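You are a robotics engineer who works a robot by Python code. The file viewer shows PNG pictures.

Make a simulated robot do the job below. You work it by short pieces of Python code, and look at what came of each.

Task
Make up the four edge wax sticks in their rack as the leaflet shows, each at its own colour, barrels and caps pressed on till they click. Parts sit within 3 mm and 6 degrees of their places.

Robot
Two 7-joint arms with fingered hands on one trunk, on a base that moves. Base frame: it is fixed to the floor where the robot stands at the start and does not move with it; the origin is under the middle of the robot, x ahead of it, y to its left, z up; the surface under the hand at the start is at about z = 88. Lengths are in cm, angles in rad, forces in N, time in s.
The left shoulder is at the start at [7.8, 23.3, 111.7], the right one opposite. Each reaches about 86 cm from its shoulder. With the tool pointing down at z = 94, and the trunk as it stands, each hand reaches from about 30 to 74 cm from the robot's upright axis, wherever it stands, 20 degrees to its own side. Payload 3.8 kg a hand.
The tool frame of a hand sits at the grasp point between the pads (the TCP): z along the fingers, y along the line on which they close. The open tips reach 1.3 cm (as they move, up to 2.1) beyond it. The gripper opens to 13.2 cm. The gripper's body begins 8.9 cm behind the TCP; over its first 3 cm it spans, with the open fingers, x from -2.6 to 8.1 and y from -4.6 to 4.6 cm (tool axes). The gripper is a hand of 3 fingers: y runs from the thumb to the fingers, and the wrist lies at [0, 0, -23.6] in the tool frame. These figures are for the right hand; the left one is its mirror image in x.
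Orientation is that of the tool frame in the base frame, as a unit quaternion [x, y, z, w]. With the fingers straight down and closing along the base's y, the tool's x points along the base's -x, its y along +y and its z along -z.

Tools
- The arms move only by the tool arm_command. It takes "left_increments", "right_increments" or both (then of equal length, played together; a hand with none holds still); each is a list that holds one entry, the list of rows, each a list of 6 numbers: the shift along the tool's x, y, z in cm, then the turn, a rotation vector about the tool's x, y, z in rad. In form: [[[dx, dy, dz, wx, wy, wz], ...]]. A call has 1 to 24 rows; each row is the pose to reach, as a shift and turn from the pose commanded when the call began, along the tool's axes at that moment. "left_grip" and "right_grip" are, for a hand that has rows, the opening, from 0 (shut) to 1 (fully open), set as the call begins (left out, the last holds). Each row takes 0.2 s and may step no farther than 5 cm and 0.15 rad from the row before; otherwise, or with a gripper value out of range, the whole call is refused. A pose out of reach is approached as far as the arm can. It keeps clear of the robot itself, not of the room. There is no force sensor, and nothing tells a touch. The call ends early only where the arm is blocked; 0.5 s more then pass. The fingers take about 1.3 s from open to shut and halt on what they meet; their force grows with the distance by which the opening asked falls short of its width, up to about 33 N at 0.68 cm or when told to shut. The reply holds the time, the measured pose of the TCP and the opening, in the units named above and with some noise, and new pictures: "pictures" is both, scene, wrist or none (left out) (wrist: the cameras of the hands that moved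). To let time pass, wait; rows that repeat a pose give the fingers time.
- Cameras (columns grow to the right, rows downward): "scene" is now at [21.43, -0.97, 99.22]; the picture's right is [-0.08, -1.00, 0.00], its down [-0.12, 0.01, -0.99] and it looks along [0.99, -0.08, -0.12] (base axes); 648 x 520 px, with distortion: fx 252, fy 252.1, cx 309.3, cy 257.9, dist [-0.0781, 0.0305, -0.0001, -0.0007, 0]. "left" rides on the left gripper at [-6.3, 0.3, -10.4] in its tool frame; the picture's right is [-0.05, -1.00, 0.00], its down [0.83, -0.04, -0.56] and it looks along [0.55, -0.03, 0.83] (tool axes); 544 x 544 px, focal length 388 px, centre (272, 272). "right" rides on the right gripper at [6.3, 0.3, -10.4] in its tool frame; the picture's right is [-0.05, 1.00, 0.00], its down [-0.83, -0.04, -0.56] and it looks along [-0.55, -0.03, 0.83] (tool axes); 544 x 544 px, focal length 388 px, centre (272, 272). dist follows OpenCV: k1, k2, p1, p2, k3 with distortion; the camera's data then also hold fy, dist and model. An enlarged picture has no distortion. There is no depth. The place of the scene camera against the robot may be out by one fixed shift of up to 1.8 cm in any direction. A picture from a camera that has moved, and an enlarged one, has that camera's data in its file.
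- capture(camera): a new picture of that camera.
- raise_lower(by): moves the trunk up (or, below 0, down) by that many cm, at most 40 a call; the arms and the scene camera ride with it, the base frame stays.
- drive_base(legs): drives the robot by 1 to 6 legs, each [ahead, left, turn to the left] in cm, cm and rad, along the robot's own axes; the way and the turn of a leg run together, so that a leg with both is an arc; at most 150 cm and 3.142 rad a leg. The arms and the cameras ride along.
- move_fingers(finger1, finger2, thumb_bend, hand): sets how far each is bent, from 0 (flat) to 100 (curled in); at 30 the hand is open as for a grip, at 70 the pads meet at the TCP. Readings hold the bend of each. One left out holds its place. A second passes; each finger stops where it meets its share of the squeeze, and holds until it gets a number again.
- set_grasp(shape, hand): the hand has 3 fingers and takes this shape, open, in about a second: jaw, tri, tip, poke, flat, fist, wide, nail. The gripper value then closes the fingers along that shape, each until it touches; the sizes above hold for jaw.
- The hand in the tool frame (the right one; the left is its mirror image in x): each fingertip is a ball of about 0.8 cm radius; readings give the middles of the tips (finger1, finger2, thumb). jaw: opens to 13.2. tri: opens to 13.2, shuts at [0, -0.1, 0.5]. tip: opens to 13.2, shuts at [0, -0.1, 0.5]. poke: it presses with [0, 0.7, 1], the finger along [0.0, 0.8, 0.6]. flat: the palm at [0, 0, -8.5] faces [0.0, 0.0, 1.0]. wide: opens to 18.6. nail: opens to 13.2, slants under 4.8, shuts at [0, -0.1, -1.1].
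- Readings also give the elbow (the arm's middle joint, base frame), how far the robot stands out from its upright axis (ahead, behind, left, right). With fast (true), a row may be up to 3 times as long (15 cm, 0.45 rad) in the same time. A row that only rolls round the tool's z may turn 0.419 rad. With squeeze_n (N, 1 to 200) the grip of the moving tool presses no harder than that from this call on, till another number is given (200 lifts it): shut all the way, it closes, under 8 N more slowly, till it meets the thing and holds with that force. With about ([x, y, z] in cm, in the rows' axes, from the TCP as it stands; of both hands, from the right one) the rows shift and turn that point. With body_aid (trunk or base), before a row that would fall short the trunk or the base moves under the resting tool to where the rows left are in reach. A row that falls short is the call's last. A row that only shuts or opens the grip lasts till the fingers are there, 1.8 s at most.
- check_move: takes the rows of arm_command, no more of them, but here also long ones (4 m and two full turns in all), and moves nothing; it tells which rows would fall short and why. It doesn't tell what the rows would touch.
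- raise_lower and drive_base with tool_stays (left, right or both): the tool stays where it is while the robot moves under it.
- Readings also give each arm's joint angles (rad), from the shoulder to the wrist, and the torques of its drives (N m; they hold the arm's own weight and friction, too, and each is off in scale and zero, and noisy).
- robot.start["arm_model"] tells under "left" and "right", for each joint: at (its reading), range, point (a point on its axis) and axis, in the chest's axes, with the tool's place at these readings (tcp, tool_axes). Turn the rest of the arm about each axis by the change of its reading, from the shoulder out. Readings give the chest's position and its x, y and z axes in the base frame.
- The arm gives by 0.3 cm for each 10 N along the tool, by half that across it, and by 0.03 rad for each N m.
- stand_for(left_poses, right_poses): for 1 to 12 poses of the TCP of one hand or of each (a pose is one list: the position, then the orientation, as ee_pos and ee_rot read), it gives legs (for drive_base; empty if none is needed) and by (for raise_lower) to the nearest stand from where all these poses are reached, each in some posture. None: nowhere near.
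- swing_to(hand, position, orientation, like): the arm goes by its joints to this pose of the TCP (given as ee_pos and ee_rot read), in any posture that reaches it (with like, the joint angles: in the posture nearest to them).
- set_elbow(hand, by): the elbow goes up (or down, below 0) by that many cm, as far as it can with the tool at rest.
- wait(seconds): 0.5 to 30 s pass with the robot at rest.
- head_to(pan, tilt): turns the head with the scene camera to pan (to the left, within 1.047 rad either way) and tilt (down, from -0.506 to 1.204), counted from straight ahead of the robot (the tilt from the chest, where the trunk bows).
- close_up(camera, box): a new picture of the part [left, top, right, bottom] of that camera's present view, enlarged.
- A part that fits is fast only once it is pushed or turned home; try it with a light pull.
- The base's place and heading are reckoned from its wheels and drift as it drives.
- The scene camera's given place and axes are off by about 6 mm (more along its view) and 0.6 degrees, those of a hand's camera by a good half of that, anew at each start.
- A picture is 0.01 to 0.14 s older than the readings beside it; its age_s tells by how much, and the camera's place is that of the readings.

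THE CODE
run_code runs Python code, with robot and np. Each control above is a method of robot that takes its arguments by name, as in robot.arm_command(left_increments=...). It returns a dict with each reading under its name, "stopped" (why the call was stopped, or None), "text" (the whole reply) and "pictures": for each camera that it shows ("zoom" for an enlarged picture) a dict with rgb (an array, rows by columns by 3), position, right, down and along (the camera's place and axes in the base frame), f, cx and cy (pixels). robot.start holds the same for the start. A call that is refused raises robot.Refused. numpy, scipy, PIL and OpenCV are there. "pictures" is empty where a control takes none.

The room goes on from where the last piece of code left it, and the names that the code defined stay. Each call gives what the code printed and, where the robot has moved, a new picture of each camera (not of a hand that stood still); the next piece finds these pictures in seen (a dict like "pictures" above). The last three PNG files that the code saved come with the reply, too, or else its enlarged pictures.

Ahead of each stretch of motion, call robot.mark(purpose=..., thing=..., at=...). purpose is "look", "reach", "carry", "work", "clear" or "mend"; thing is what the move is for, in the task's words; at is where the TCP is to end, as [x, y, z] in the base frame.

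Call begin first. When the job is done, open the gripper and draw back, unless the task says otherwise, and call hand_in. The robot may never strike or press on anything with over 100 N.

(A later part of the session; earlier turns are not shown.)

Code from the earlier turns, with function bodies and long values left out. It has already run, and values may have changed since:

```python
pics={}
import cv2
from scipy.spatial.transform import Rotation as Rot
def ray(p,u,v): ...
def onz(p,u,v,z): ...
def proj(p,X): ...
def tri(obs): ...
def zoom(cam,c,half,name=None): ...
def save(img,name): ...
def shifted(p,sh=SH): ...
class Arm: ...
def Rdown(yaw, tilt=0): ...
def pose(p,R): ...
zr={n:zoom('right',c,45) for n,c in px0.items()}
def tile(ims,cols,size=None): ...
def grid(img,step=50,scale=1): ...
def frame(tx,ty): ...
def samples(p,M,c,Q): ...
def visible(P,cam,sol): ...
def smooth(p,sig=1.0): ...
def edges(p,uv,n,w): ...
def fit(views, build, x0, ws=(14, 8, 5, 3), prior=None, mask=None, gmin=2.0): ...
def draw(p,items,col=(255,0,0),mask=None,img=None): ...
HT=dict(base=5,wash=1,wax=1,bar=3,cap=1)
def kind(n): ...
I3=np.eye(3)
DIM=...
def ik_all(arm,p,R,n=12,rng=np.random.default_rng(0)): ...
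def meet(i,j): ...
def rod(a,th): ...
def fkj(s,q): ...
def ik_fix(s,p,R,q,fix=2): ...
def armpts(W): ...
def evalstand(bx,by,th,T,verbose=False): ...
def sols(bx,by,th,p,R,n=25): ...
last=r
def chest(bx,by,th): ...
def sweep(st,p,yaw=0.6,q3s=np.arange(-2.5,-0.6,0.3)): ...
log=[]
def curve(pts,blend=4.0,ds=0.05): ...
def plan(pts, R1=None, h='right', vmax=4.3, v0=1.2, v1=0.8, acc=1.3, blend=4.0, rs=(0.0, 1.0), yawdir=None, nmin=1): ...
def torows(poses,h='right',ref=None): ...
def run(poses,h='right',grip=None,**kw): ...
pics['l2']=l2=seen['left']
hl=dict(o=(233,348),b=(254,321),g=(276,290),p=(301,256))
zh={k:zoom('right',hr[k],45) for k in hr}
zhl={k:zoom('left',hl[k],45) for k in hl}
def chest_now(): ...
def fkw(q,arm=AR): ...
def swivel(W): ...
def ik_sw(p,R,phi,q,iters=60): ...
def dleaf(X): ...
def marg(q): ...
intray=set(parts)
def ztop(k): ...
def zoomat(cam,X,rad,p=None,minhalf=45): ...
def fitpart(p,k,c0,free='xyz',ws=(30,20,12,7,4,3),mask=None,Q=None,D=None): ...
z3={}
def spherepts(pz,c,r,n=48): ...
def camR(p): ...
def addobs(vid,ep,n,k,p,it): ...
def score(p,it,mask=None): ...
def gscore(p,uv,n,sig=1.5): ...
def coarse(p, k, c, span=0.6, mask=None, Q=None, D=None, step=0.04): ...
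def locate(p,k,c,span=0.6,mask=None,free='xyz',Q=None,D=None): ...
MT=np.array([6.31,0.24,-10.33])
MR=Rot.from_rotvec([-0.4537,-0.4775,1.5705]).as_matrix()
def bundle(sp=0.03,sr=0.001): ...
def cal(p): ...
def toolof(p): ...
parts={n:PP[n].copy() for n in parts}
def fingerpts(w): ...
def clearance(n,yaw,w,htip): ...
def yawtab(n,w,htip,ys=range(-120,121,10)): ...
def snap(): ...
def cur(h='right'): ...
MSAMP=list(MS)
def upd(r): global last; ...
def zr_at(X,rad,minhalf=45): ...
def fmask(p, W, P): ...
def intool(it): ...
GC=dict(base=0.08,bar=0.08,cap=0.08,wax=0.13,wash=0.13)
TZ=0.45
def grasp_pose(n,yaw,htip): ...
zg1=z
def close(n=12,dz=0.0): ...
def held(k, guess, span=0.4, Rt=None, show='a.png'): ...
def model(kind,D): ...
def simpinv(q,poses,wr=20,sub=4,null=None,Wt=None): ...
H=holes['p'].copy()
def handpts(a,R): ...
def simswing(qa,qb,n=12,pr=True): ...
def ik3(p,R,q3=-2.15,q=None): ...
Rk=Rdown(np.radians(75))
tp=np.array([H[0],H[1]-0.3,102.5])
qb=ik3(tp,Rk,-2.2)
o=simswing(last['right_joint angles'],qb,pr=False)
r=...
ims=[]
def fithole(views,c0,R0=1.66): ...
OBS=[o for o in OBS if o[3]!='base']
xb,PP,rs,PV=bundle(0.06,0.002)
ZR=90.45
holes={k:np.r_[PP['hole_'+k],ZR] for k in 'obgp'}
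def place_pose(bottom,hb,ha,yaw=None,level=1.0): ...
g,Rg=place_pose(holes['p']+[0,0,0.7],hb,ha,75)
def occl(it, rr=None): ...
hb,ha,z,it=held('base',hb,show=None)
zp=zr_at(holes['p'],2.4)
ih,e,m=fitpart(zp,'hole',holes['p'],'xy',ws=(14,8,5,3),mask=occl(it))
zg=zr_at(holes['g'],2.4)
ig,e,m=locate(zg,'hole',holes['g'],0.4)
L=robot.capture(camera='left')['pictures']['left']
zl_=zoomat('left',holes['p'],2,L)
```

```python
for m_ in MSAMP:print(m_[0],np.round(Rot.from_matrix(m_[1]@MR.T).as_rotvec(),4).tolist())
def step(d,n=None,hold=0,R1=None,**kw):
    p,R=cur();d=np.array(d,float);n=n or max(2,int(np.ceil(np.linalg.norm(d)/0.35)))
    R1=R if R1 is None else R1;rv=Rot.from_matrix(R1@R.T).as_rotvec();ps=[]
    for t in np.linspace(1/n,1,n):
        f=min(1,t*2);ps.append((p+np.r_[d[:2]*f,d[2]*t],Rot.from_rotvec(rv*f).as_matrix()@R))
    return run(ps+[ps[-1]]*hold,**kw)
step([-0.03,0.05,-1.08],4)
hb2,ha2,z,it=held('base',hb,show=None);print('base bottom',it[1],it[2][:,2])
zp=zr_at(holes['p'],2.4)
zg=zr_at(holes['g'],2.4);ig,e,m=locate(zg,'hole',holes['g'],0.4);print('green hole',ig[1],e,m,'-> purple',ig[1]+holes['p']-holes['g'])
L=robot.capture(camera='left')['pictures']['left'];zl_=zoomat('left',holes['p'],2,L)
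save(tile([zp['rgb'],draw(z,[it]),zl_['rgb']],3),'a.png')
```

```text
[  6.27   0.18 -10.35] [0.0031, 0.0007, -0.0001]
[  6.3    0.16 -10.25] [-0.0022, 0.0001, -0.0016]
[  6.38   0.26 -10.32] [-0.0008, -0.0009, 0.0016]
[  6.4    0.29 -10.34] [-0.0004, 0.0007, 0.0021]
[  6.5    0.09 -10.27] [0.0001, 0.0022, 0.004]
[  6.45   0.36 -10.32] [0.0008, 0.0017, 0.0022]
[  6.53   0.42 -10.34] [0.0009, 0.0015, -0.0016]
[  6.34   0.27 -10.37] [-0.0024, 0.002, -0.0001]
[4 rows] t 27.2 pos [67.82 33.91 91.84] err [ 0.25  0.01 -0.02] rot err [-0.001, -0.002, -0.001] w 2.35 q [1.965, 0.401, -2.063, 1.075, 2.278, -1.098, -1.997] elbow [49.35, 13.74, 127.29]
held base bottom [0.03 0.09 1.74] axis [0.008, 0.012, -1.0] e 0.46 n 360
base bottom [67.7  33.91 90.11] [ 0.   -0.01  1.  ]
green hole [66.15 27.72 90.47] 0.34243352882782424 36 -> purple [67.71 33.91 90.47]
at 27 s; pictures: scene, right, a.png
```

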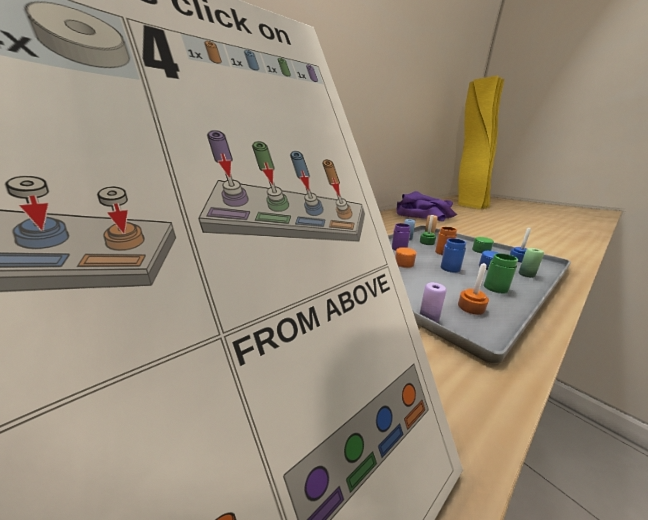

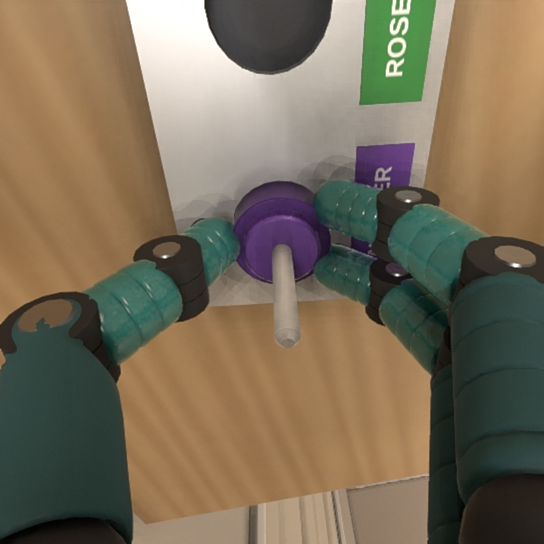

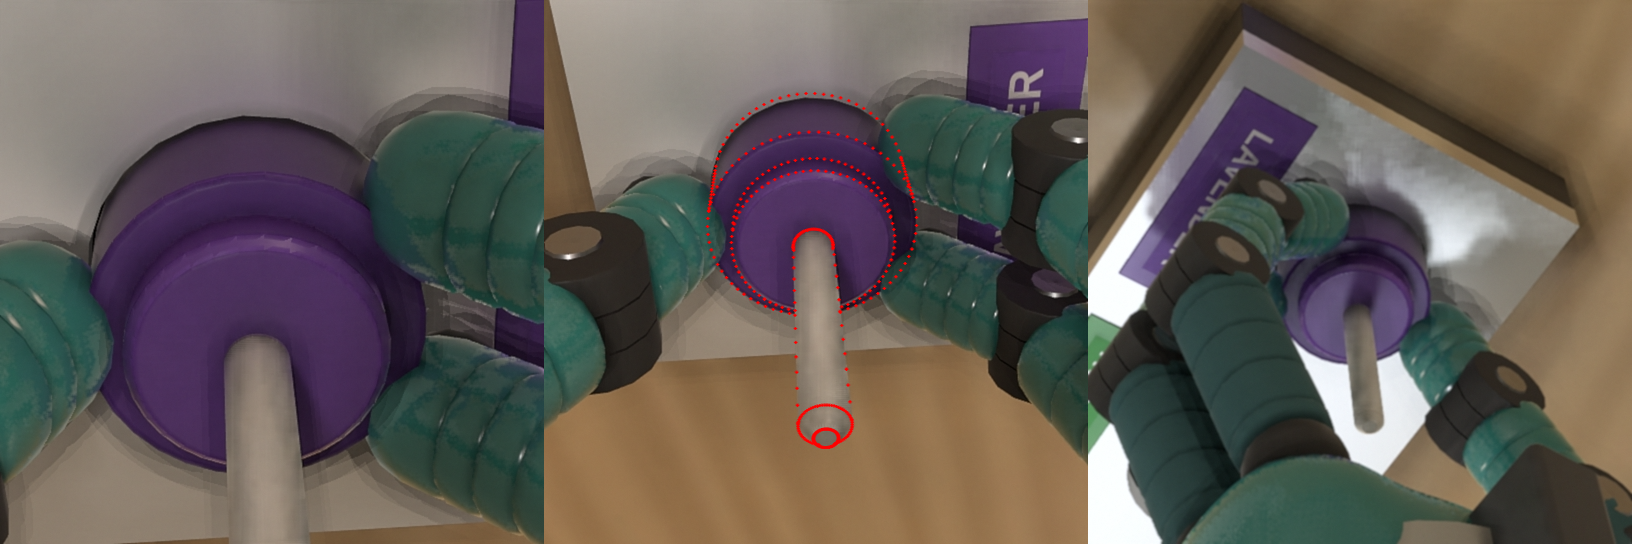

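```python
CAL=dict(dt=xb[:3].copy(),dR=Rot.from_rotvec(xb[3:6]).as_matrix());ZT=88.52
for n in parts:parts[n]=PP[n].copy()
CMD=dict(p=np.array([67.68,33.94,91.85]),R=Rg.copy())
def cur(h='right'):
    if h=='right':return CMD['p'].copy(),CMD['R'].copy()
    return np.array(last[h+'_ee_pos'],float),Rot.from_quat(last[h+'_ee_rot']).as_matrix()
def cal(p,pose=None):
    if p.get('cal'):return p
    pt,R=cur() if pose is None else pose;cR=R@MR
    nom=dict(p);nom['position']=pt+R@MT;nom['right'],nom['down'],nom['along']=cR.T
    q=dict(p);q['position']=nom['position']+cR@CAL['dt'];q['right'],q['down'],q['along']=(cR@CAL['dR']).T;q['cal']=True;q['raw']=nom;q['read']=p;return q
RES=[]
def upd(r):
    global last
    last=r;log.append({k:v for k,v in r.items() if k not in('pictures','text')})
    if r.get('stopped'):print('STOPPED',r['stopped'])
    c=snap()['read'];pr,Rr=toolof(c);pe=np.array(r['right_ee_pos']);Re=Rot.from_quat(r['right_ee_rot']).as_matrix()
    d=(pr+pe)/2-CMD['p'];w=(Rot.from_matrix(Rr@CMD['R'].T).as_rotvec()+Rot.from_matrix(Re@CMD['R'].T).as_rotvec())/2
    RES.append((CMD['p'].copy(),d,w));return r
def arm(rows,grip=None,quiet=False,**kw):
    a=dict(right_increments=[rows])
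    if grip is not None:a['right_grip']=float(grip)
    r=robot.arm_command(**a,**kw);e=np.array(rows[-1])
    CMD['p']=CMD['p']+CMD['R']@e[:3];CMD['R']=CMD['R']@Rot.from_rotvec(e[3:]).as_matrix();upd(r)
    W=fkw(r['right_joint angles'])[2]
    if not quiet:print(f'[{len(rows)}] t',r['t'],'cmd',CMD['p'],'read-cmd',RES[-1][1],np.round(RES[-1][2],3).tolist(),'w',r['right_grip_width'],'q',np.array(r['right_joint angles']),'cl %.1f'%dleaf(armpts(W)).min())
    if r.get('stopped'):raise RuntimeError('stopped: '+r['text'][-400:])
    return r
def vet(poses,mincl=9.0,pr=False):
    Q=simpinv(last['right_joint angles'],poses);cl=[];hc=[];mg=[]
    for q in Q:
        a,R,W,_=fkw(q);X,rr=handpts(a,R);cl.append(dleaf(armpts(W)).min());hc.append((dleaf(X)-rr).min());mg.append(marg(q))
        if pr:print(a,q,'%.1f %.1f %.2f'%(cl[-1],hc[-1],mg[-1]))
    return min(cl),min(hc),min(mg),Q[-1]
def run(poses,h='right',grip=None,**kw):
    assert len(poses)<=24,len(poses)
    cl,hc,mg,q=vet(poses);assert cl>9 and hc>2.0,(cl,hc)
    if mg<0.03:print('joint margin',mg,q)
    return arm(torows(poses),grip,**kw)
def close(n=12,dz=0.0):
    r=arm([[0,0,dz,0,0,0]]*(4 if dz else 1),0.0,quiet=True,squeeze_n=n);print('closed t',r['t'],'w',r['right_grip_width'],r['right_fingertips']);return r
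snap()
zg=zr_at(holes['g'],2.4);print(locate(zg,'hole',holes['g'],0.4)[0][1])
intray.discard('base_p')
def q7of(n,yaw,z=97.5):
    q=ik3(np.r_[parts[n],z],Rdown(np.radians(yaw)),-2.0,[2.0,1.4,-2.0,1.8,2.0,-1.2,-2.3+np.radians(75-yaw)]);return q
for n in('base_g','base_b','base_o'):
    print(n,' '.join(f'{y}:{clearance(n,np.radians(y),3.8,1.45)[0]:.1f}' for y in range(-30,100,5)),q7of(n,60))
g,R=grasp_pose('base_g',-10,1.45);p0=cur()[0]
ps=[cur()]*2+plan([p0+[0,0,7.5],[65,10,100],[g[0],g[1],98]],R,blend=[3,10],rs=(0.15,1));print(len(ps));vet(ps,pr=True)
```

```text
[65.96 27.78 90.44]
base_g -30:0.0 -25:0.3 -20:0.5 -15:0.6 -10:0.7 -5:0.5 0:0.4 5:0.4 10:0.5 15:0.5 20:0.2 25:-0.2 30:-0.6 35:-0.9 40:-0.9 45:-0.9 50:-0.9 55:-0.9 60:-0.9 65:-0.9 70:-0.9 75:-0.9 80:-0.9 85:-0.9 90:-0.9 95:-0.9 [ 1.78  1.7  -2.    1.32  1.99 -1.28 -2.69]
base_b -30:-0.3 -25:-0.3 -20:-0.4 -15:-0.4 -10:-0.4 -5:-0.4 0:-0.4 5:-0.4 10:-0.4 15:-0.3 20:-0.3 25:-0.3 30:-0.2 35:-0.1 40:-0.0 45:0.1 50:0.3 55:0.5 60:0.7 65:0.9 70:0.7 75:0.5 80:0.3 85:0.1 90:-0.0 95:-0.1 [ 1.83  2.21 -2.    1.68  1.79 -1.34 -2.77]
base_o -30:-0.0 -25:0.1 -20:0.3 -15:0.1 -10:-0.1 -5:-0.1 0:0.0 5:0.2 10:0.5 15:0.9 20:1.3 25:1.7 30:1.6 35:1.4 40:1.2 45:1.1 50:1.0 55:0.9 60:0.9 65:0.8 70:0.8 75:0.8 80:0.8 85:0.8 90:0.9 95:0.8 [ 1.99  2.09 -2.    2.4   1.67 -1.34 -1.89]
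21
[67.68 33.94 91.85] [ 1.97  0.4  -2.06  1.08  2.28 -1.1  -1.99] 12.2 13.6 0.50
[67.68 33.94 91.85] [ 1.97  0.4  -2.06  1.08  2.28 -1.1  -1.99] 12.2 13.6 0.50
[67.68 33.94 92.99] [ 1.98  0.41 -2.06  1.08  2.29 -1.12 -1.99] 12.9 13.7 0.51
[67.68 33.94 95.38] [ 2.02  0.43 -2.05  1.09  2.3  -1.15 -2.  ] 14.3 13.8 0.52
[67.57 33.05 98.75] [ 2.07  0.48 -2.03  1.12  2.32 -1.2  -2.  ] 16.6 13.4 0.53
[67.12 29.13 99.48] [ 2.11  0.6  -2.07  1.26  2.3  -1.16 -1.96] 17.3 12.7 0.50
[66.67 25.06 99.59] [ 2.13  0.7  -2.11  1.37  2.29 -1.12 -1.88] 17.4 12.3 0.45
[66.21 20.99 99.7 ] [ 2.15  0.8  -2.16  1.46  2.28 -1.09 -1.82] 17.4 11.4 0.40
[65.74 16.91 99.79] [ 2.18  0.9  -2.21  1.53  2.26 -1.07 -1.77] 17.4 10.6 0.35
[65.22 12.85 99.81] [ 2.2   0.99 -2.27  1.58  2.25 -1.05 -1.73] 17.6 10.8 0.30
[64.65  8.79 99.76] [ 2.22  1.08 -2.32  1.62  2.23 -1.05 -1.69] 18.2 11.1 0.25
[64.03  4.74 99.65] [ 2.23  1.16 -2.37  1.65  2.21 -1.04 -1.66] 19.5 12.3 0.19
[63.35  0.69 99.46] [ 2.25  1.25 -2.42  1.65  2.19 -1.05 -1.64] 21.2 14.3 0.14
[62.64 -3.34 99.24] [ 2.26  1.32 -2.47  1.65  2.17 -1.05 -1.62] 23.4 16.9 0.09
[61.93 -7.37 99.01] [ 2.28  1.4  -2.52  1.62  2.15 -1.07 -1.61] 26.1 19.7 0.05
[ 61.23 -11.41  98.78] [ 2.28  1.46 -2.55  1.58  2.14 -1.09 -1.61] 29.2 22.7 0.01
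[ 60.52 -15.44  98.56] [ 2.28  1.52 -2.58  1.52  2.14 -1.11 -1.61] 31.6 26.0 -0.01
[ 59.81 -19.47  98.33] [ 2.26  1.56 -2.6   1.44  2.15 -1.12 -1.63] 31.5 29.4 -0.03
[ 59.26 -22.66  98.16] [ 2.23  1.59 -2.61  1.37  2.17 -1.14 -1.63] 31.5 32.3 -0.04
[ 58.92 -24.63  98.04] [ 2.22  1.6  -2.62  1.32  2.2  -1.14 -1.59] 31.5 34.2 -0.05
[ 58.79 -25.38  98.  ] [ 2.21  1.6  -2.62  1.3   2.21 -1.14 -1.56] 31.5 35.0 -0.06
at 27 s; pictures: 119_zoom.png
```

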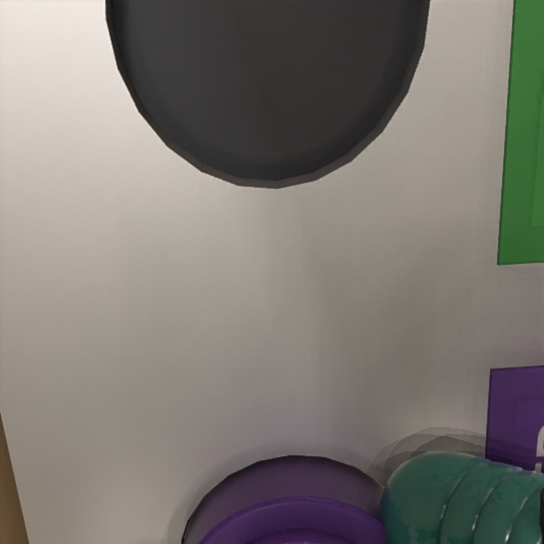

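```python
def leftz(X,rad=3):
    L=robot.capture(camera='left')['pictures']['left'];return zoomat('left',np.array(X,float),rad,L)
def release(w,up=7.5,hold=2):
    p0,R0=cur();robot.mark(purpose='clear',thing=CURN,at=[float(v) for v in p0+[0,0,up]])
    ps=[(p0,R0)]*hold+plan([p0+[0,0,up]],vmax=3.5,v0=0.8,v1=2.0,acc=1.0)
    return run(ps,grip=w/13.2)
CURN='purple base'
release(3.8,6.5)
zp=zr_at(holes['p']+[0,0,2],3);it,e,m=locate(zp,'base',holes['p']-[0,0,0.65],0.4,fmask,'all');print('seated',it[1],it[2][:,2],e)
ims=[draw(zp,[it],mask=fmask),leftz(holes['p']+[0,0,2])['rgb']];save(tile(ims,2),'a.png')
zg=zr_at(holes['g'],2.4);print('green hole',locate(zg,'hole',holes['g'],0.4)[0][1])
assert it[1][2]<90.05 and it[2][2,2]>0.998
robot.mark(purpose='reach',thing='green base',at=[float(v) for v in g])
run(plan([[65,10,100.5],[g[0],g[1],98]],R,blend=[10],rs=(0.05,1),v0=2));
```

```text
[6] t 29.7 cmd [67.68 33.94 98.35] read-cmd [-0.19  0.08 -0.02] [-0.001, -0.002, 0.004] w 3.75 q [ 2.06  0.45 -2.02  1.09  2.31 -1.2  -2.  ] cl 15.9
seated [67.77 34.   89.77] [ 0. -0.  1.] 0.3776705713425068
green hole [66.15 27.77 90.42]
joint margin -0.03450562913093247 [ 2.19  1.6  -2.6   1.29  2.2  -1.15 -1.56]
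[17] t 33.5 cmd [ 58.79 -25.38  98.  ] read-cmd [0.18 0.   0.05] [0.0, -0.0, 0.008] w 3.75 q [ 1.89  1.7  -2.13  1.31  2.01 -1.27 -1.49] cl 30.8
at 33 s; pictures: scene, right, a.png
```

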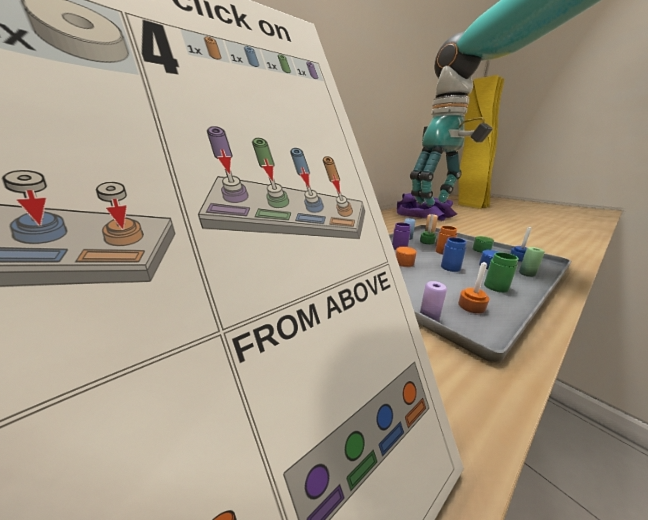

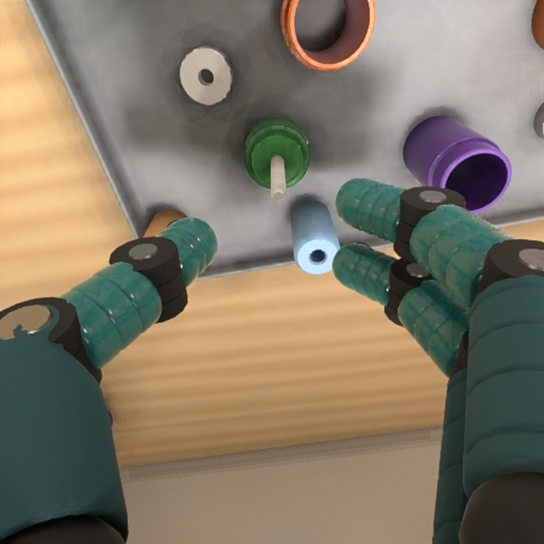

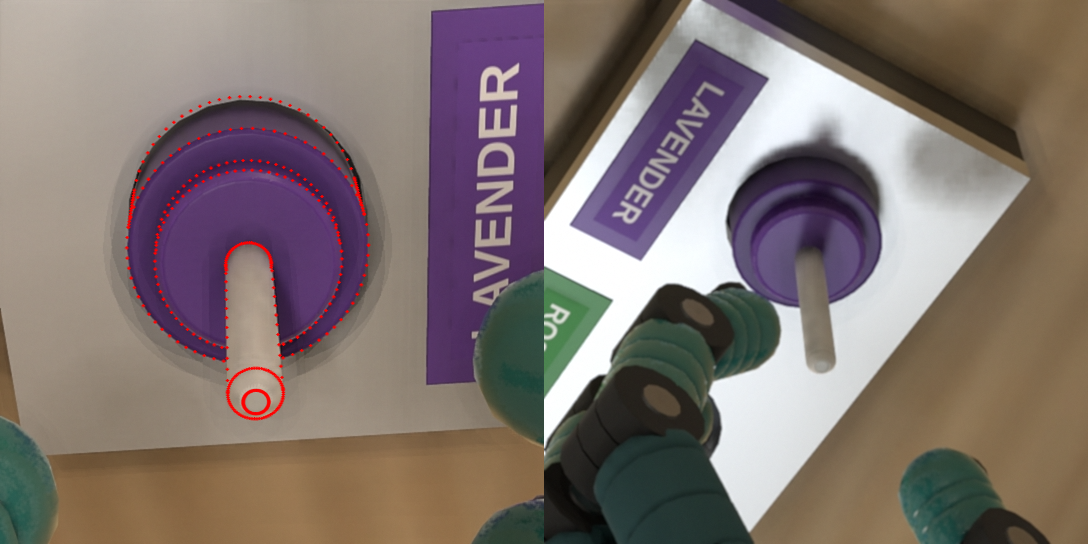

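```python
def rackleft():
    L=robot.capture(camera='left')['pictures']['left'];return L
Lz=zoom('left',hl['o'],45);Lb=zoom('left',hl['g'],45)
def shift(a,b):
    return cv2.phaseCorrelate(cv2.cvtColor(a,cv2.COLOR_RGB2GRAY).astype(np.float32),cv2.cvtColor(b,cv2.COLOR_RGB2GRAY).astype(np.float32),cv2.createHanningWindow(a.shape[1::-1],cv2.CV_32F))
print('rack shift px',shift(zhl['o']['rgb'],Lz['rgb']),shift(zhl['g']['rgb'],Lb['rgb']))
L=rackleft();print('tray/leaflet shift (base px)',shift(l2['rgb'][380:490,100:230],L['rgb'][380:490,100:230]),shift(l2['rgb'][20:160,140:280],L['rgb'][20:160,140:280]))
def see(n,span=0.5,add=None):
    k=kind(n);c=np.r_[parts[n],ZT];z=zr_at(c+[0,0,ztop(k)/2],max(2.2,ztop(k)*0.55));it,e,m=locate(z,k,c,span,fmask)
    print(n,it[1],'d',it[1]-c,'e %.2f n %d'%(e,m))
    if add and e<0.7:
        X=it[1]+[0,0,ztop(k)*0.6];nom=z['raw'];OBS.append((add,1,n,k,np.array(nom['position']),camR(nom),camR(z).T@(X-z['position']),0.6/z['f'],ztop(k)*0.6))
    return it,draw(z,[it],mask=fmask)
o=[see(n,add='v5') for n in('base_g','wash2','wax_b','bar_p')];save(tile([i[1] for i in o],4,400),'a.png')
```

```text
rack shift px ((-0.33471663537710583, -0.9229288193969296), 1.0770943904364552) ((-0.23592626684046536, -1.211232256307028), 0.9664570323111098)
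tray/leaflet shift (base px) ((0.3680217703778652, -0.017507502430532895), 0.8125284209074798) ((-0.02113779629340229, -0.37372313552796754), 1.043195077114635)
base_g [ 58.51 -25.23  88.43] d [-0.29  0.07 -0.09] e 0.47 n 437
wash2 [ 54.44 -27.59  88.53] d [-0.25  0.1   0.01] e 0.33 n 202
wax_b [ 62.84 -24.19  88.38] d [-0.28  0.05 -0.14] e 0.38 n 193
bar_p [ 60.31 -17.25  88.27] d [-0.11  0.06 -0.25] e 0.60 n 167
at 33 s; pictures: a.png
```

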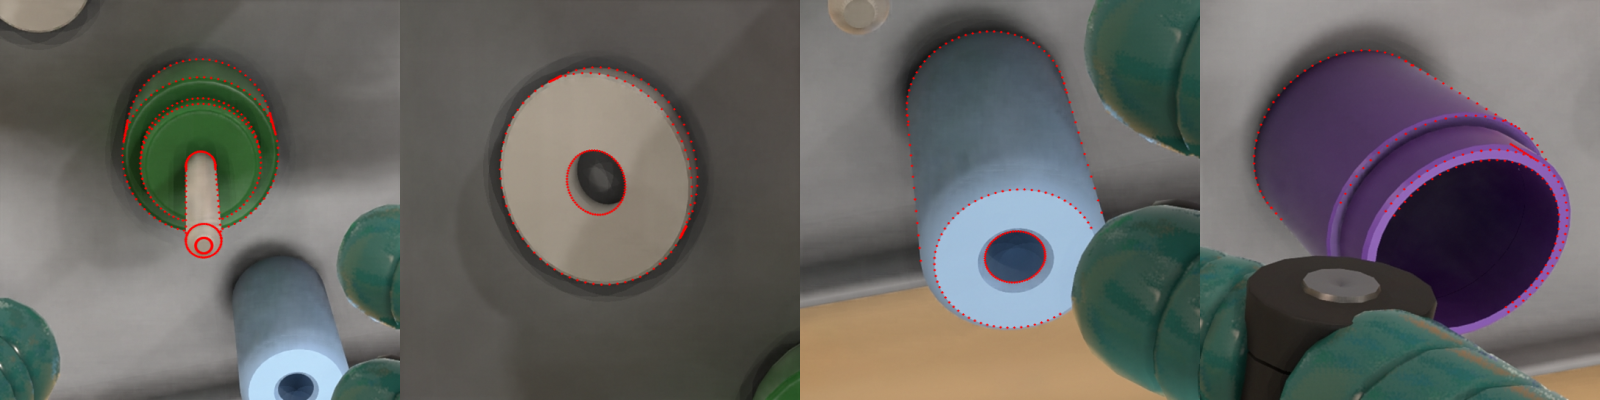

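```python
def descend(n,it,htip,yaw=None,w=None):
    k=kind(n);R=cur()[1] if yaw is None else Rdown(np.radians(yaw));g=it[1]+[0,0,htip+TZ]-R@[0,GC[k],0];p0=cur()[0]
    run(plan([g+[0,0,(p0[2]-g[2])*0.7],g],R,vmax=2.2,v0=1.0,v1=0.5,acc=0.7,blend=2,rs=(0,0.3)),grip=None if w is None else w/13.2)
    z=zr_at(it[1]+[0,0,ztop(k)*0.45],max(2.0,ztop(k)*0.55));i2,e,m=locate(z,k,it[1],0.4,fmask);b=intool(i2)[0]
    print('in tool',b,'e %.2f n %d'%(e,m));return b-[0,GC[k],htip+TZ],draw(z,[i2],mask=fmask),e
def grip(off,n=12):
    d=np.where(abs(off)>[0.12,0.12,0.06],off,0)
    if d.any():arm([[*map(float,d),0,0,0]]*2,quiet=True);print('trim',d)
    return close(n)
it=o[0][0]
off,im,e=descend('base_g',it,1.45);assert e<0.9 and abs(off).max()<0.45,off
grip(off);hb,ha,z,ih=held('base',[0,0.11,1.85],show=None);save(tile([im,draw(z,[ih],mask=fmask)],2),'a.png')
intray.discard('base_g');CURN='green base'
g,Rg=place_pose(holes['g']+[0.05,0,0.8],hb,ha,75);p0=cur()[0]
ps=plan([p0+[0,0,9],[65,8,99.5],g+[0,0,5],g],Rg,blend=[2.5,10,3],rs=(0.12,0.9),v0=0.8,v1=0.5);print(len(ps),vet(ps))
```

```text
[6] t 35.1 cmd [ 58.49 -25.31  90.33] read-cmd [0.31 0.06 0.14] [-0.001, -0.001, 0.007] w 3.75 q [ 1.7   1.63 -2.13  1.31  2.07 -1.06 -1.5 ] cl 30.7
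in tool [0.08 0.02 1.93] e 0.50 n 434
closed t 36.3 w 2.53 [[1.22, 2.01, 0.48], [-1.17, 1.99, 0.5], [-0.05, -2.0, 0.41]]
held base bottom [0.06 0.09 1.84] axis [0.001, 0.016, -1.0] e 0.46 n 371
19 (np.float64(12.295359611088305), np.float64(10.973985623838846), 0.43918044705197046, array([ 1.87,  0.67, -1.81,  1.36,  1.96, -1.19, -1.85]))
at 36 s; pictures: scene, right, a.png
```

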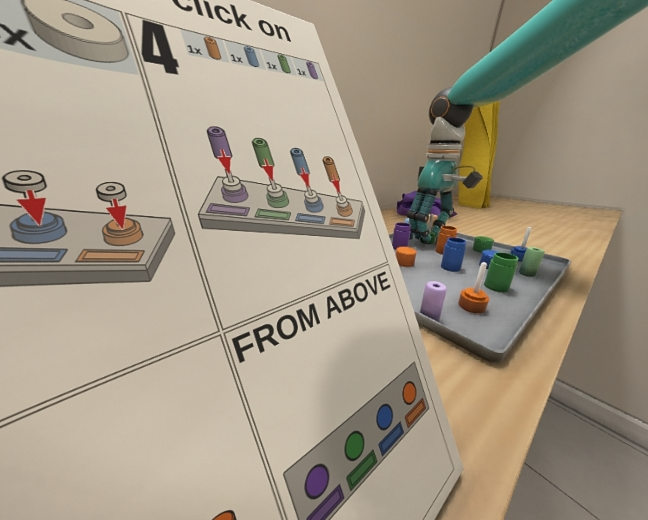

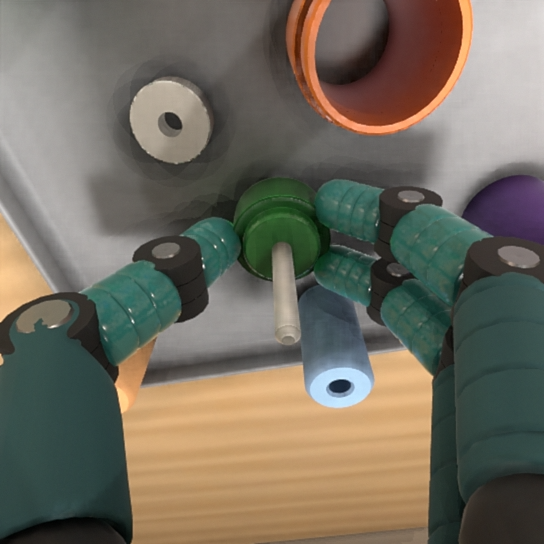

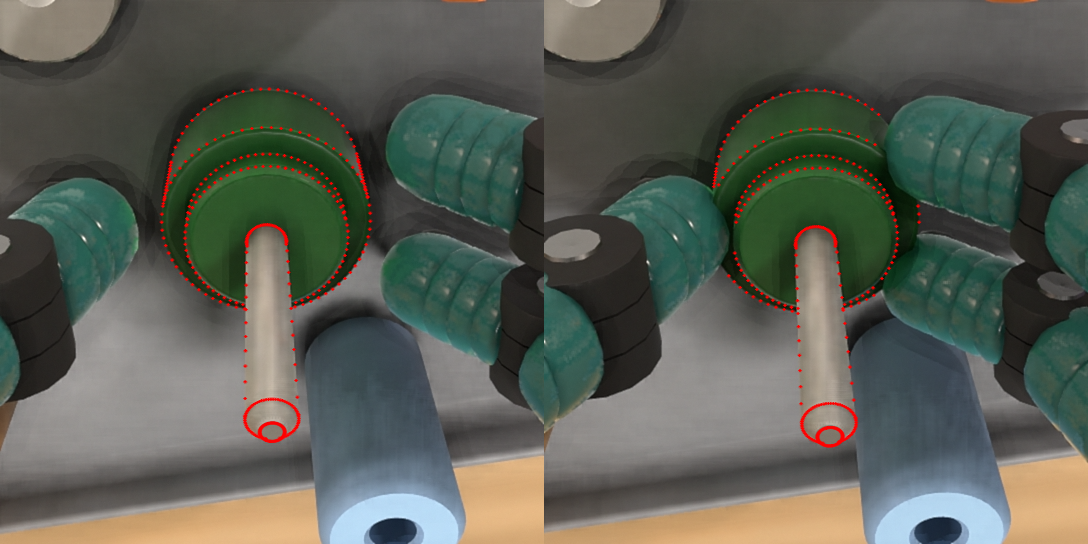

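```python
robot.mark(purpose='carry',thing='green base',at=[float(v) for v in g-[0,0,1.1]])
run(ps)
def align_hole(k,nb):
    global hb,ha
    hb,ha,z,it=held('base',hb,show=None)
    if nb in 'obgp':
        zg=zr_at(holes[nb],2.4);ig,e,m=locate(zg,'hole',holes[nb],0.5);pred=ig[1]+holes[k]-holes[nb];print('from neighbour',pred,round(e,2),m);im=draw(zg,[ig])
    else: pred=holes[k].copy();im=z['rgb']
    zp=zr_at(pred,2.4);c=coarse(zp,'hole',pred,0.3 if nb in 'obgp' else 0.5,occl(it));ih,e,m=fitpart(zp,'hole',c,'xy',ws=(8,5,3),mask=occl(it));print('hole',ih[1],round(e,2),m)
    d=ih[1]-it[1];print('base',it[1],it[2][:,2],'delta',d)
    save(tile([draw(zp,[ih],mask=occl(it)),im,leftz(pred,2)['rgb']],3),'a.png');return d,pred-it[1]
d,d2=align_hole('g','b')
```

```text
[19] t 40.8 cmd [66.09 27.82 93.09] read-cmd [ 0.05 -0.01 -0.06] [-0.005, 0.001, 0.006] w 2.55 q [ 1.85  0.66 -1.81  1.34  1.96 -1.2  -1.86] cl 12.2
held base bottom [0.07 0.08 1.79] axis [0.004, 0.014, -1.0] e 0.47 n 367
from neighbour [65.93 27.77 90.44] 0.31 36
hole [65.96 27.75 90.44] 0.35 29
base [65.97 27.78 91.3 ] [ 0. -0.  1.] delta [-0.01 -0.03 -0.86]
at 41 s; pictures: scene, right, a.png
```

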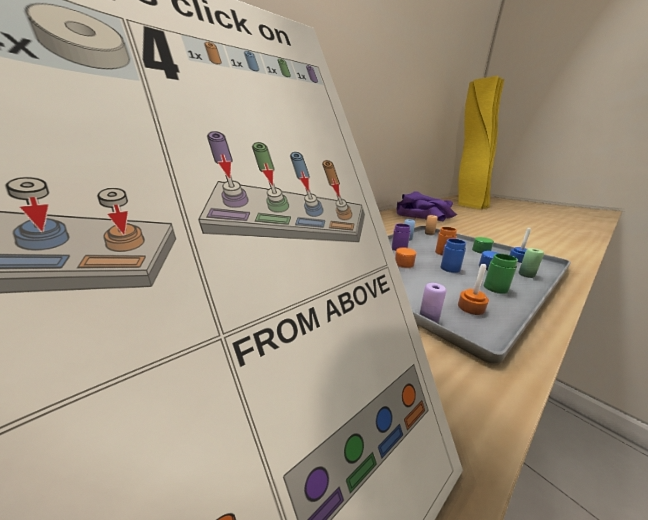

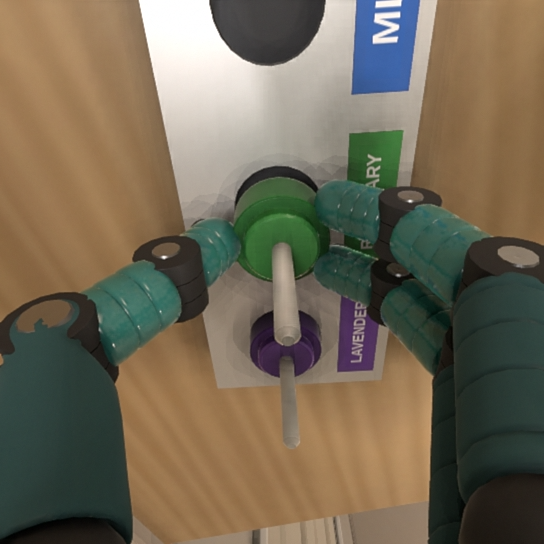

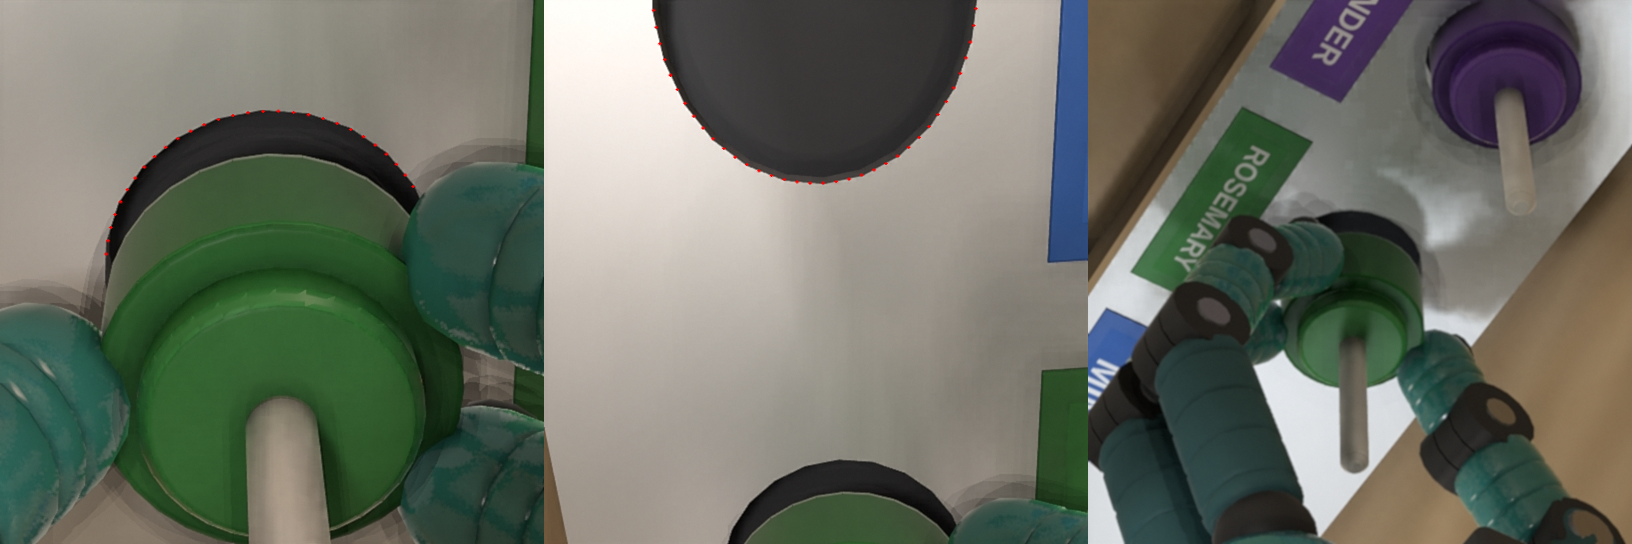

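```python
SEAT={'p':np.array([67.58,34.0,89.78])}
def seat_base(k,d):
    global hb,ha
    step([d[0],d[1],d[2]-0.35],4)
    b2,a2,z,it=held('base',hb,show=None);assert np.linalg.norm(b2-hb)<0.12 and np.linalg.norm(a2-ha)<0.03,'base shifted in the grip'
    release(3.8,6.5)
    zp=zr_at(holes[k]+[0,0,2],3);it,e,m=locate(zp,'base',holes[k]-[0,0,0.66],0.4,fmask,'all');print('seated',it[1],it[2][:,2],round(e,2))
    save(tile([draw(zp,[it],mask=fmask),leftz(holes[k]+[0,0,2])['rgb']],2),'b.png')
    assert it[1][2]<90.0 and it[2][2,2]>0.998
def goto_part(n,yaw,name,via=None,zh=97.8,w=None,htip=1.45):
    g,R=grasp_pose(n,yaw,htip);robot.mark(purpose='reach',thing=name,at=[float(v) for v in g]);p0=cur()[0]
    via=[[63.5,min(8,p0[1]-6),max(100.0,p0[2]+0.5)]] if via is None else via
    return run(plan(via+[[g[0],g[1],zh]],R,blend=10,rs=(0.05,1),v0=1.6),grip=None if w is None else w/13.2)
seat_base('g',(d+d2)/2)
goto_part('base_b',64,'blue base')
o=[see(n,add='v6') for n in('base_b','cap_g','wax_g')];save(tile([i[1] for i in o],3,400),'a.png')
```

```text
[4] t 41.8 cmd [66.07 27.8  91.88] read-cmd [0.   0.01 0.02] [-0.004, 0.001, 0.006] w 2.57 q [ 1.84  0.65 -1.81  1.33  1.94 -1.18 -1.85] cl 11.6
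held base bottom [0.07 0.09 1.78] axis [0.004, 0.016, -1.0] e 0.47 n 353
[6] t 44.2 cmd [66.07 27.8  98.38] read-cmd [-0.14  0.16 -0.04] [-0.004, -0.0, 0.006] w 3.72 q [ 1.93  0.7  -1.77  1.35  2.   -1.28 -1.87] cl 15.0
seated [65.99 27.64 89.86] [-0. -0.  1.] 0.4
[18] t 48.2 cmd [ 42.97 -30.33  97.8 ] read-cmd [ 0.09 -0.08  0.12] [0.002, -0.003, 0.005] w 3.72 q [ 1.85  2.2  -2.01  1.67  1.79 -1.36 -2.85] cl 31.2
base_b [ 42.74 -30.16  88.48] d [-0.16  0.14 -0.04] e 0.38 n 434
cap_g [ 49.07 -29.6   88.4 ] d [-0.14  0.07 -0.12] e 0.47 n 99
wax_g [ 39.7  -27.52  95.27] d [-0.48 -3.95  6.75] e 0.53 n 11
at 48 s; pictures: scene, right, b.png, a.png
```

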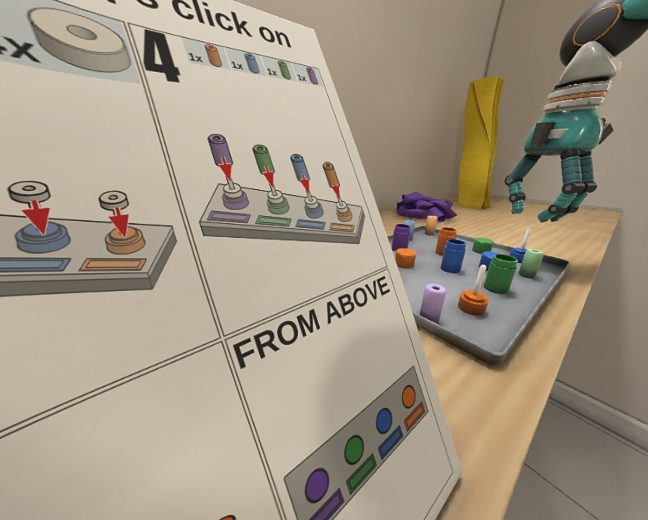

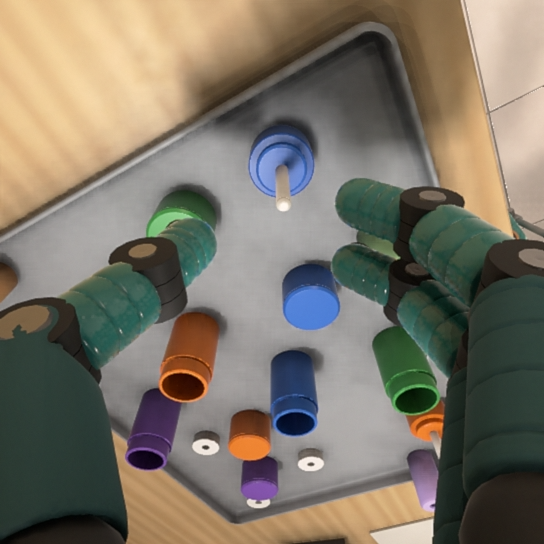

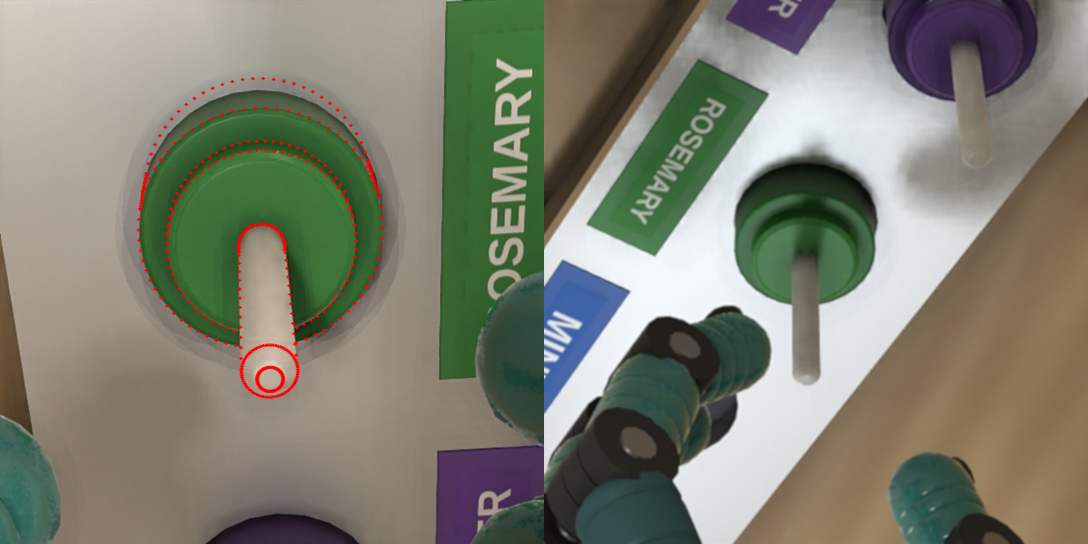

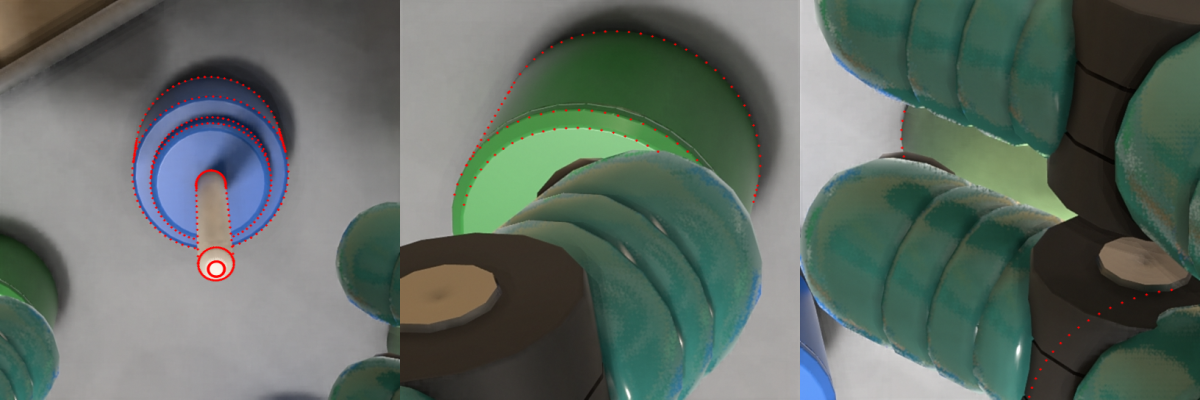

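```python
OBS=[x_ for x_ in OBS if not(x_[0]=='v6' and x_[2]=='wax_g')]
def pick_base(n,it,name):
    global hb,ha,CURN
    off,im,e=descend(n,it,1.45);assert e<0.9 and abs(off).max()<0.45,off
    grip(off);hb,ha,z,ih=held('base',[0,0.11,1.85],show=None);save(tile([im,draw(z,[ih],mask=fmask)],2),'b.png')
    assert abs(ha[2])>0.995 and 1.6<hb[2]<2.1
    intray.discard(n);CURN=name
def carry(bottom,yaw=75,up=9,via=None,zv=99.5,drop=5,final=None):
    g,Rg=place_pose(bottom,hb,ha,yaw);p0=cur()[0]
    robot.mark(purpose='carry',thing=CURN,at=[float(v) for v in g-[0,0,final or 1.1]])
    via=[[63.5,min(8,g[1]-10),zv]] if via is None else via
    pts=[p0+[0,0,up]]+via+[g+[0,0,drop],g];L=curve([p0]+pts,4)[1][-1]
    ps=plan(pts,Rg,blend=[2.5]+[10]*len(via)+[3],rs=((up-1)/L,1-(drop+1)/L),v0=0.8,v1=0.5)
    if len(ps)>24: ps=plan(pts,Rg,blend=[2.5]+[10]*len(via)+[3],rs=((up-1)/L,1-(drop+1)/L),v0=1.0,v1=0.6,vmax=4.9,acc=1.6)
    return run(ps)
pick_base('base_b',o[0][0],'blue base')
carry(holes['b']+[0.05,0,0.8])
d,d2=align_hole('b','o')
```

```text
[6] t 49.8 cmd [ 42.81 -30.19  90.38] read-cmd [ 0.18 -0.06  0.05] [0.0, -0.002, 0.005] w 3.72 q [ 1.81  2.12 -2.23  1.66  1.82 -1.08 -2.85] cl 30.9
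in tool [0.08 0.11 1.85] e 0.44 n 435
closed t 51.3 w 2.4 [[1.26, 2.0, 0.46], [-1.18, 1.98, 0.48], [0.06, -2.06, 0.42]]
held base bottom [0.09 0.07 1.81] axis [0.001, 0.014, -1.0] e 0.42 n 378
[20] t 55.6 cmd [64.51 21.66 93.06] read-cmd [ 0.12  0.08 -0.02] [-0.006, -0.0, 0.0] w 2.36 q [ 1.84  0.85 -1.82  1.53  1.9  -1.17 -1.85] cl 12.1
held base bottom [0.1  0.03 1.77] axis [0.006, 0.016, -1.0] e 0.45 n 368
from neighbour [64.32 21.58 90.38] 0.34 36
hole [64.32 21.57 90.38] 0.28 26
base [64.43 21.57 91.29] [-0. -0.  1.] delta [-0.11  0.   -0.91]
at 56 s; pictures: scene, right, b.png, a.png
```

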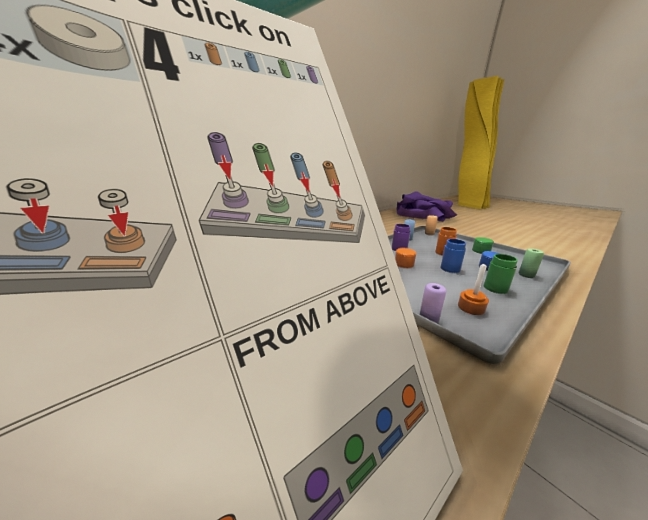

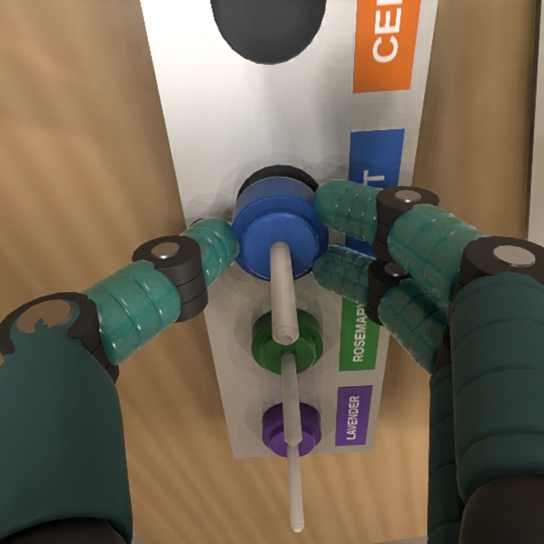

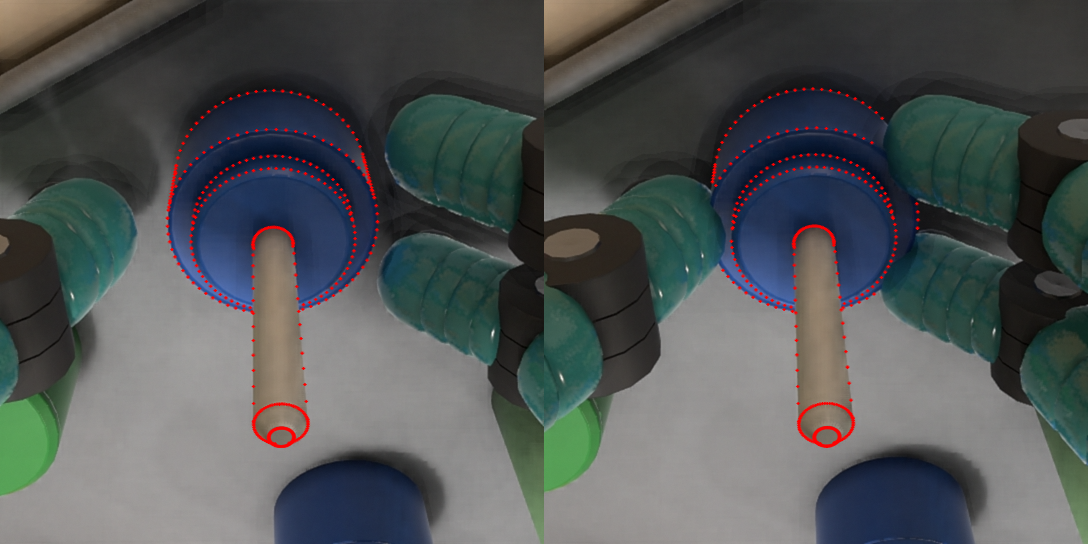

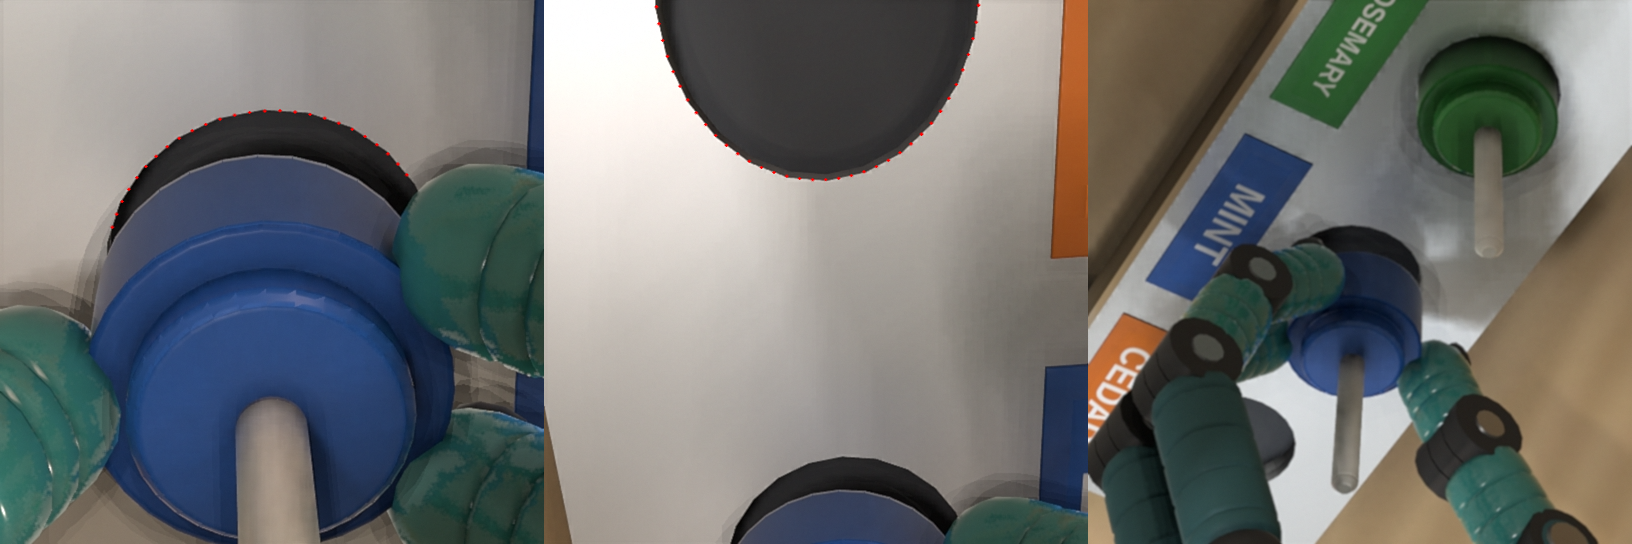

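```python
seat_base('b',(d+d2)/2)
goto_part('base_o',60,'orange base',via=[[61,6,99.5]],zh=97.3)
o=[see(n,add='v7') for n in('base_o',)];save(tile([i[1] for i in o],1,400),'a.png')
```

```text
[4] t 56.9 cmd [64.4  21.66 91.8 ] read-cmd [ 0.14 -0.01 -0.08] [-0.006, -0.001, 0.002] w 2.36 q [ 1.84  0.84 -1.85  1.54  1.89 -1.14 -1.84] cl 11.5
held base bottom [0.11 0.03 1.77] axis [0.005, 0.019, -1.0] e 0.39 n 348
[6] t 59.3 cmd [64.4  21.66 98.3 ] read-cmd [ 0.09  0.08 -0.05] [-0.005, -0.001, 0.001] w 3.76 q [ 1.94  0.89 -1.8   1.55  1.96 -1.25 -1.87] cl 14.7
seated [64.32 21.53 89.83] [ 0. -0.  1.] 0.39
[12] t 62.2 cmd [42.3  -6.24 97.3 ] read-cmd [ 0.1  -0.17  0.15] [-0.0, -0.002, 0.006] w 3.76 q [ 1.97  2.08 -2.    2.39  1.66 -1.33 -1.91] cl 22.7
base_o [42.1  -5.99 88.34] d [-0.14  0.21 -0.18] e 0.46 n 425
at 62 s; pictures: scene, right, b.png, a.png
```

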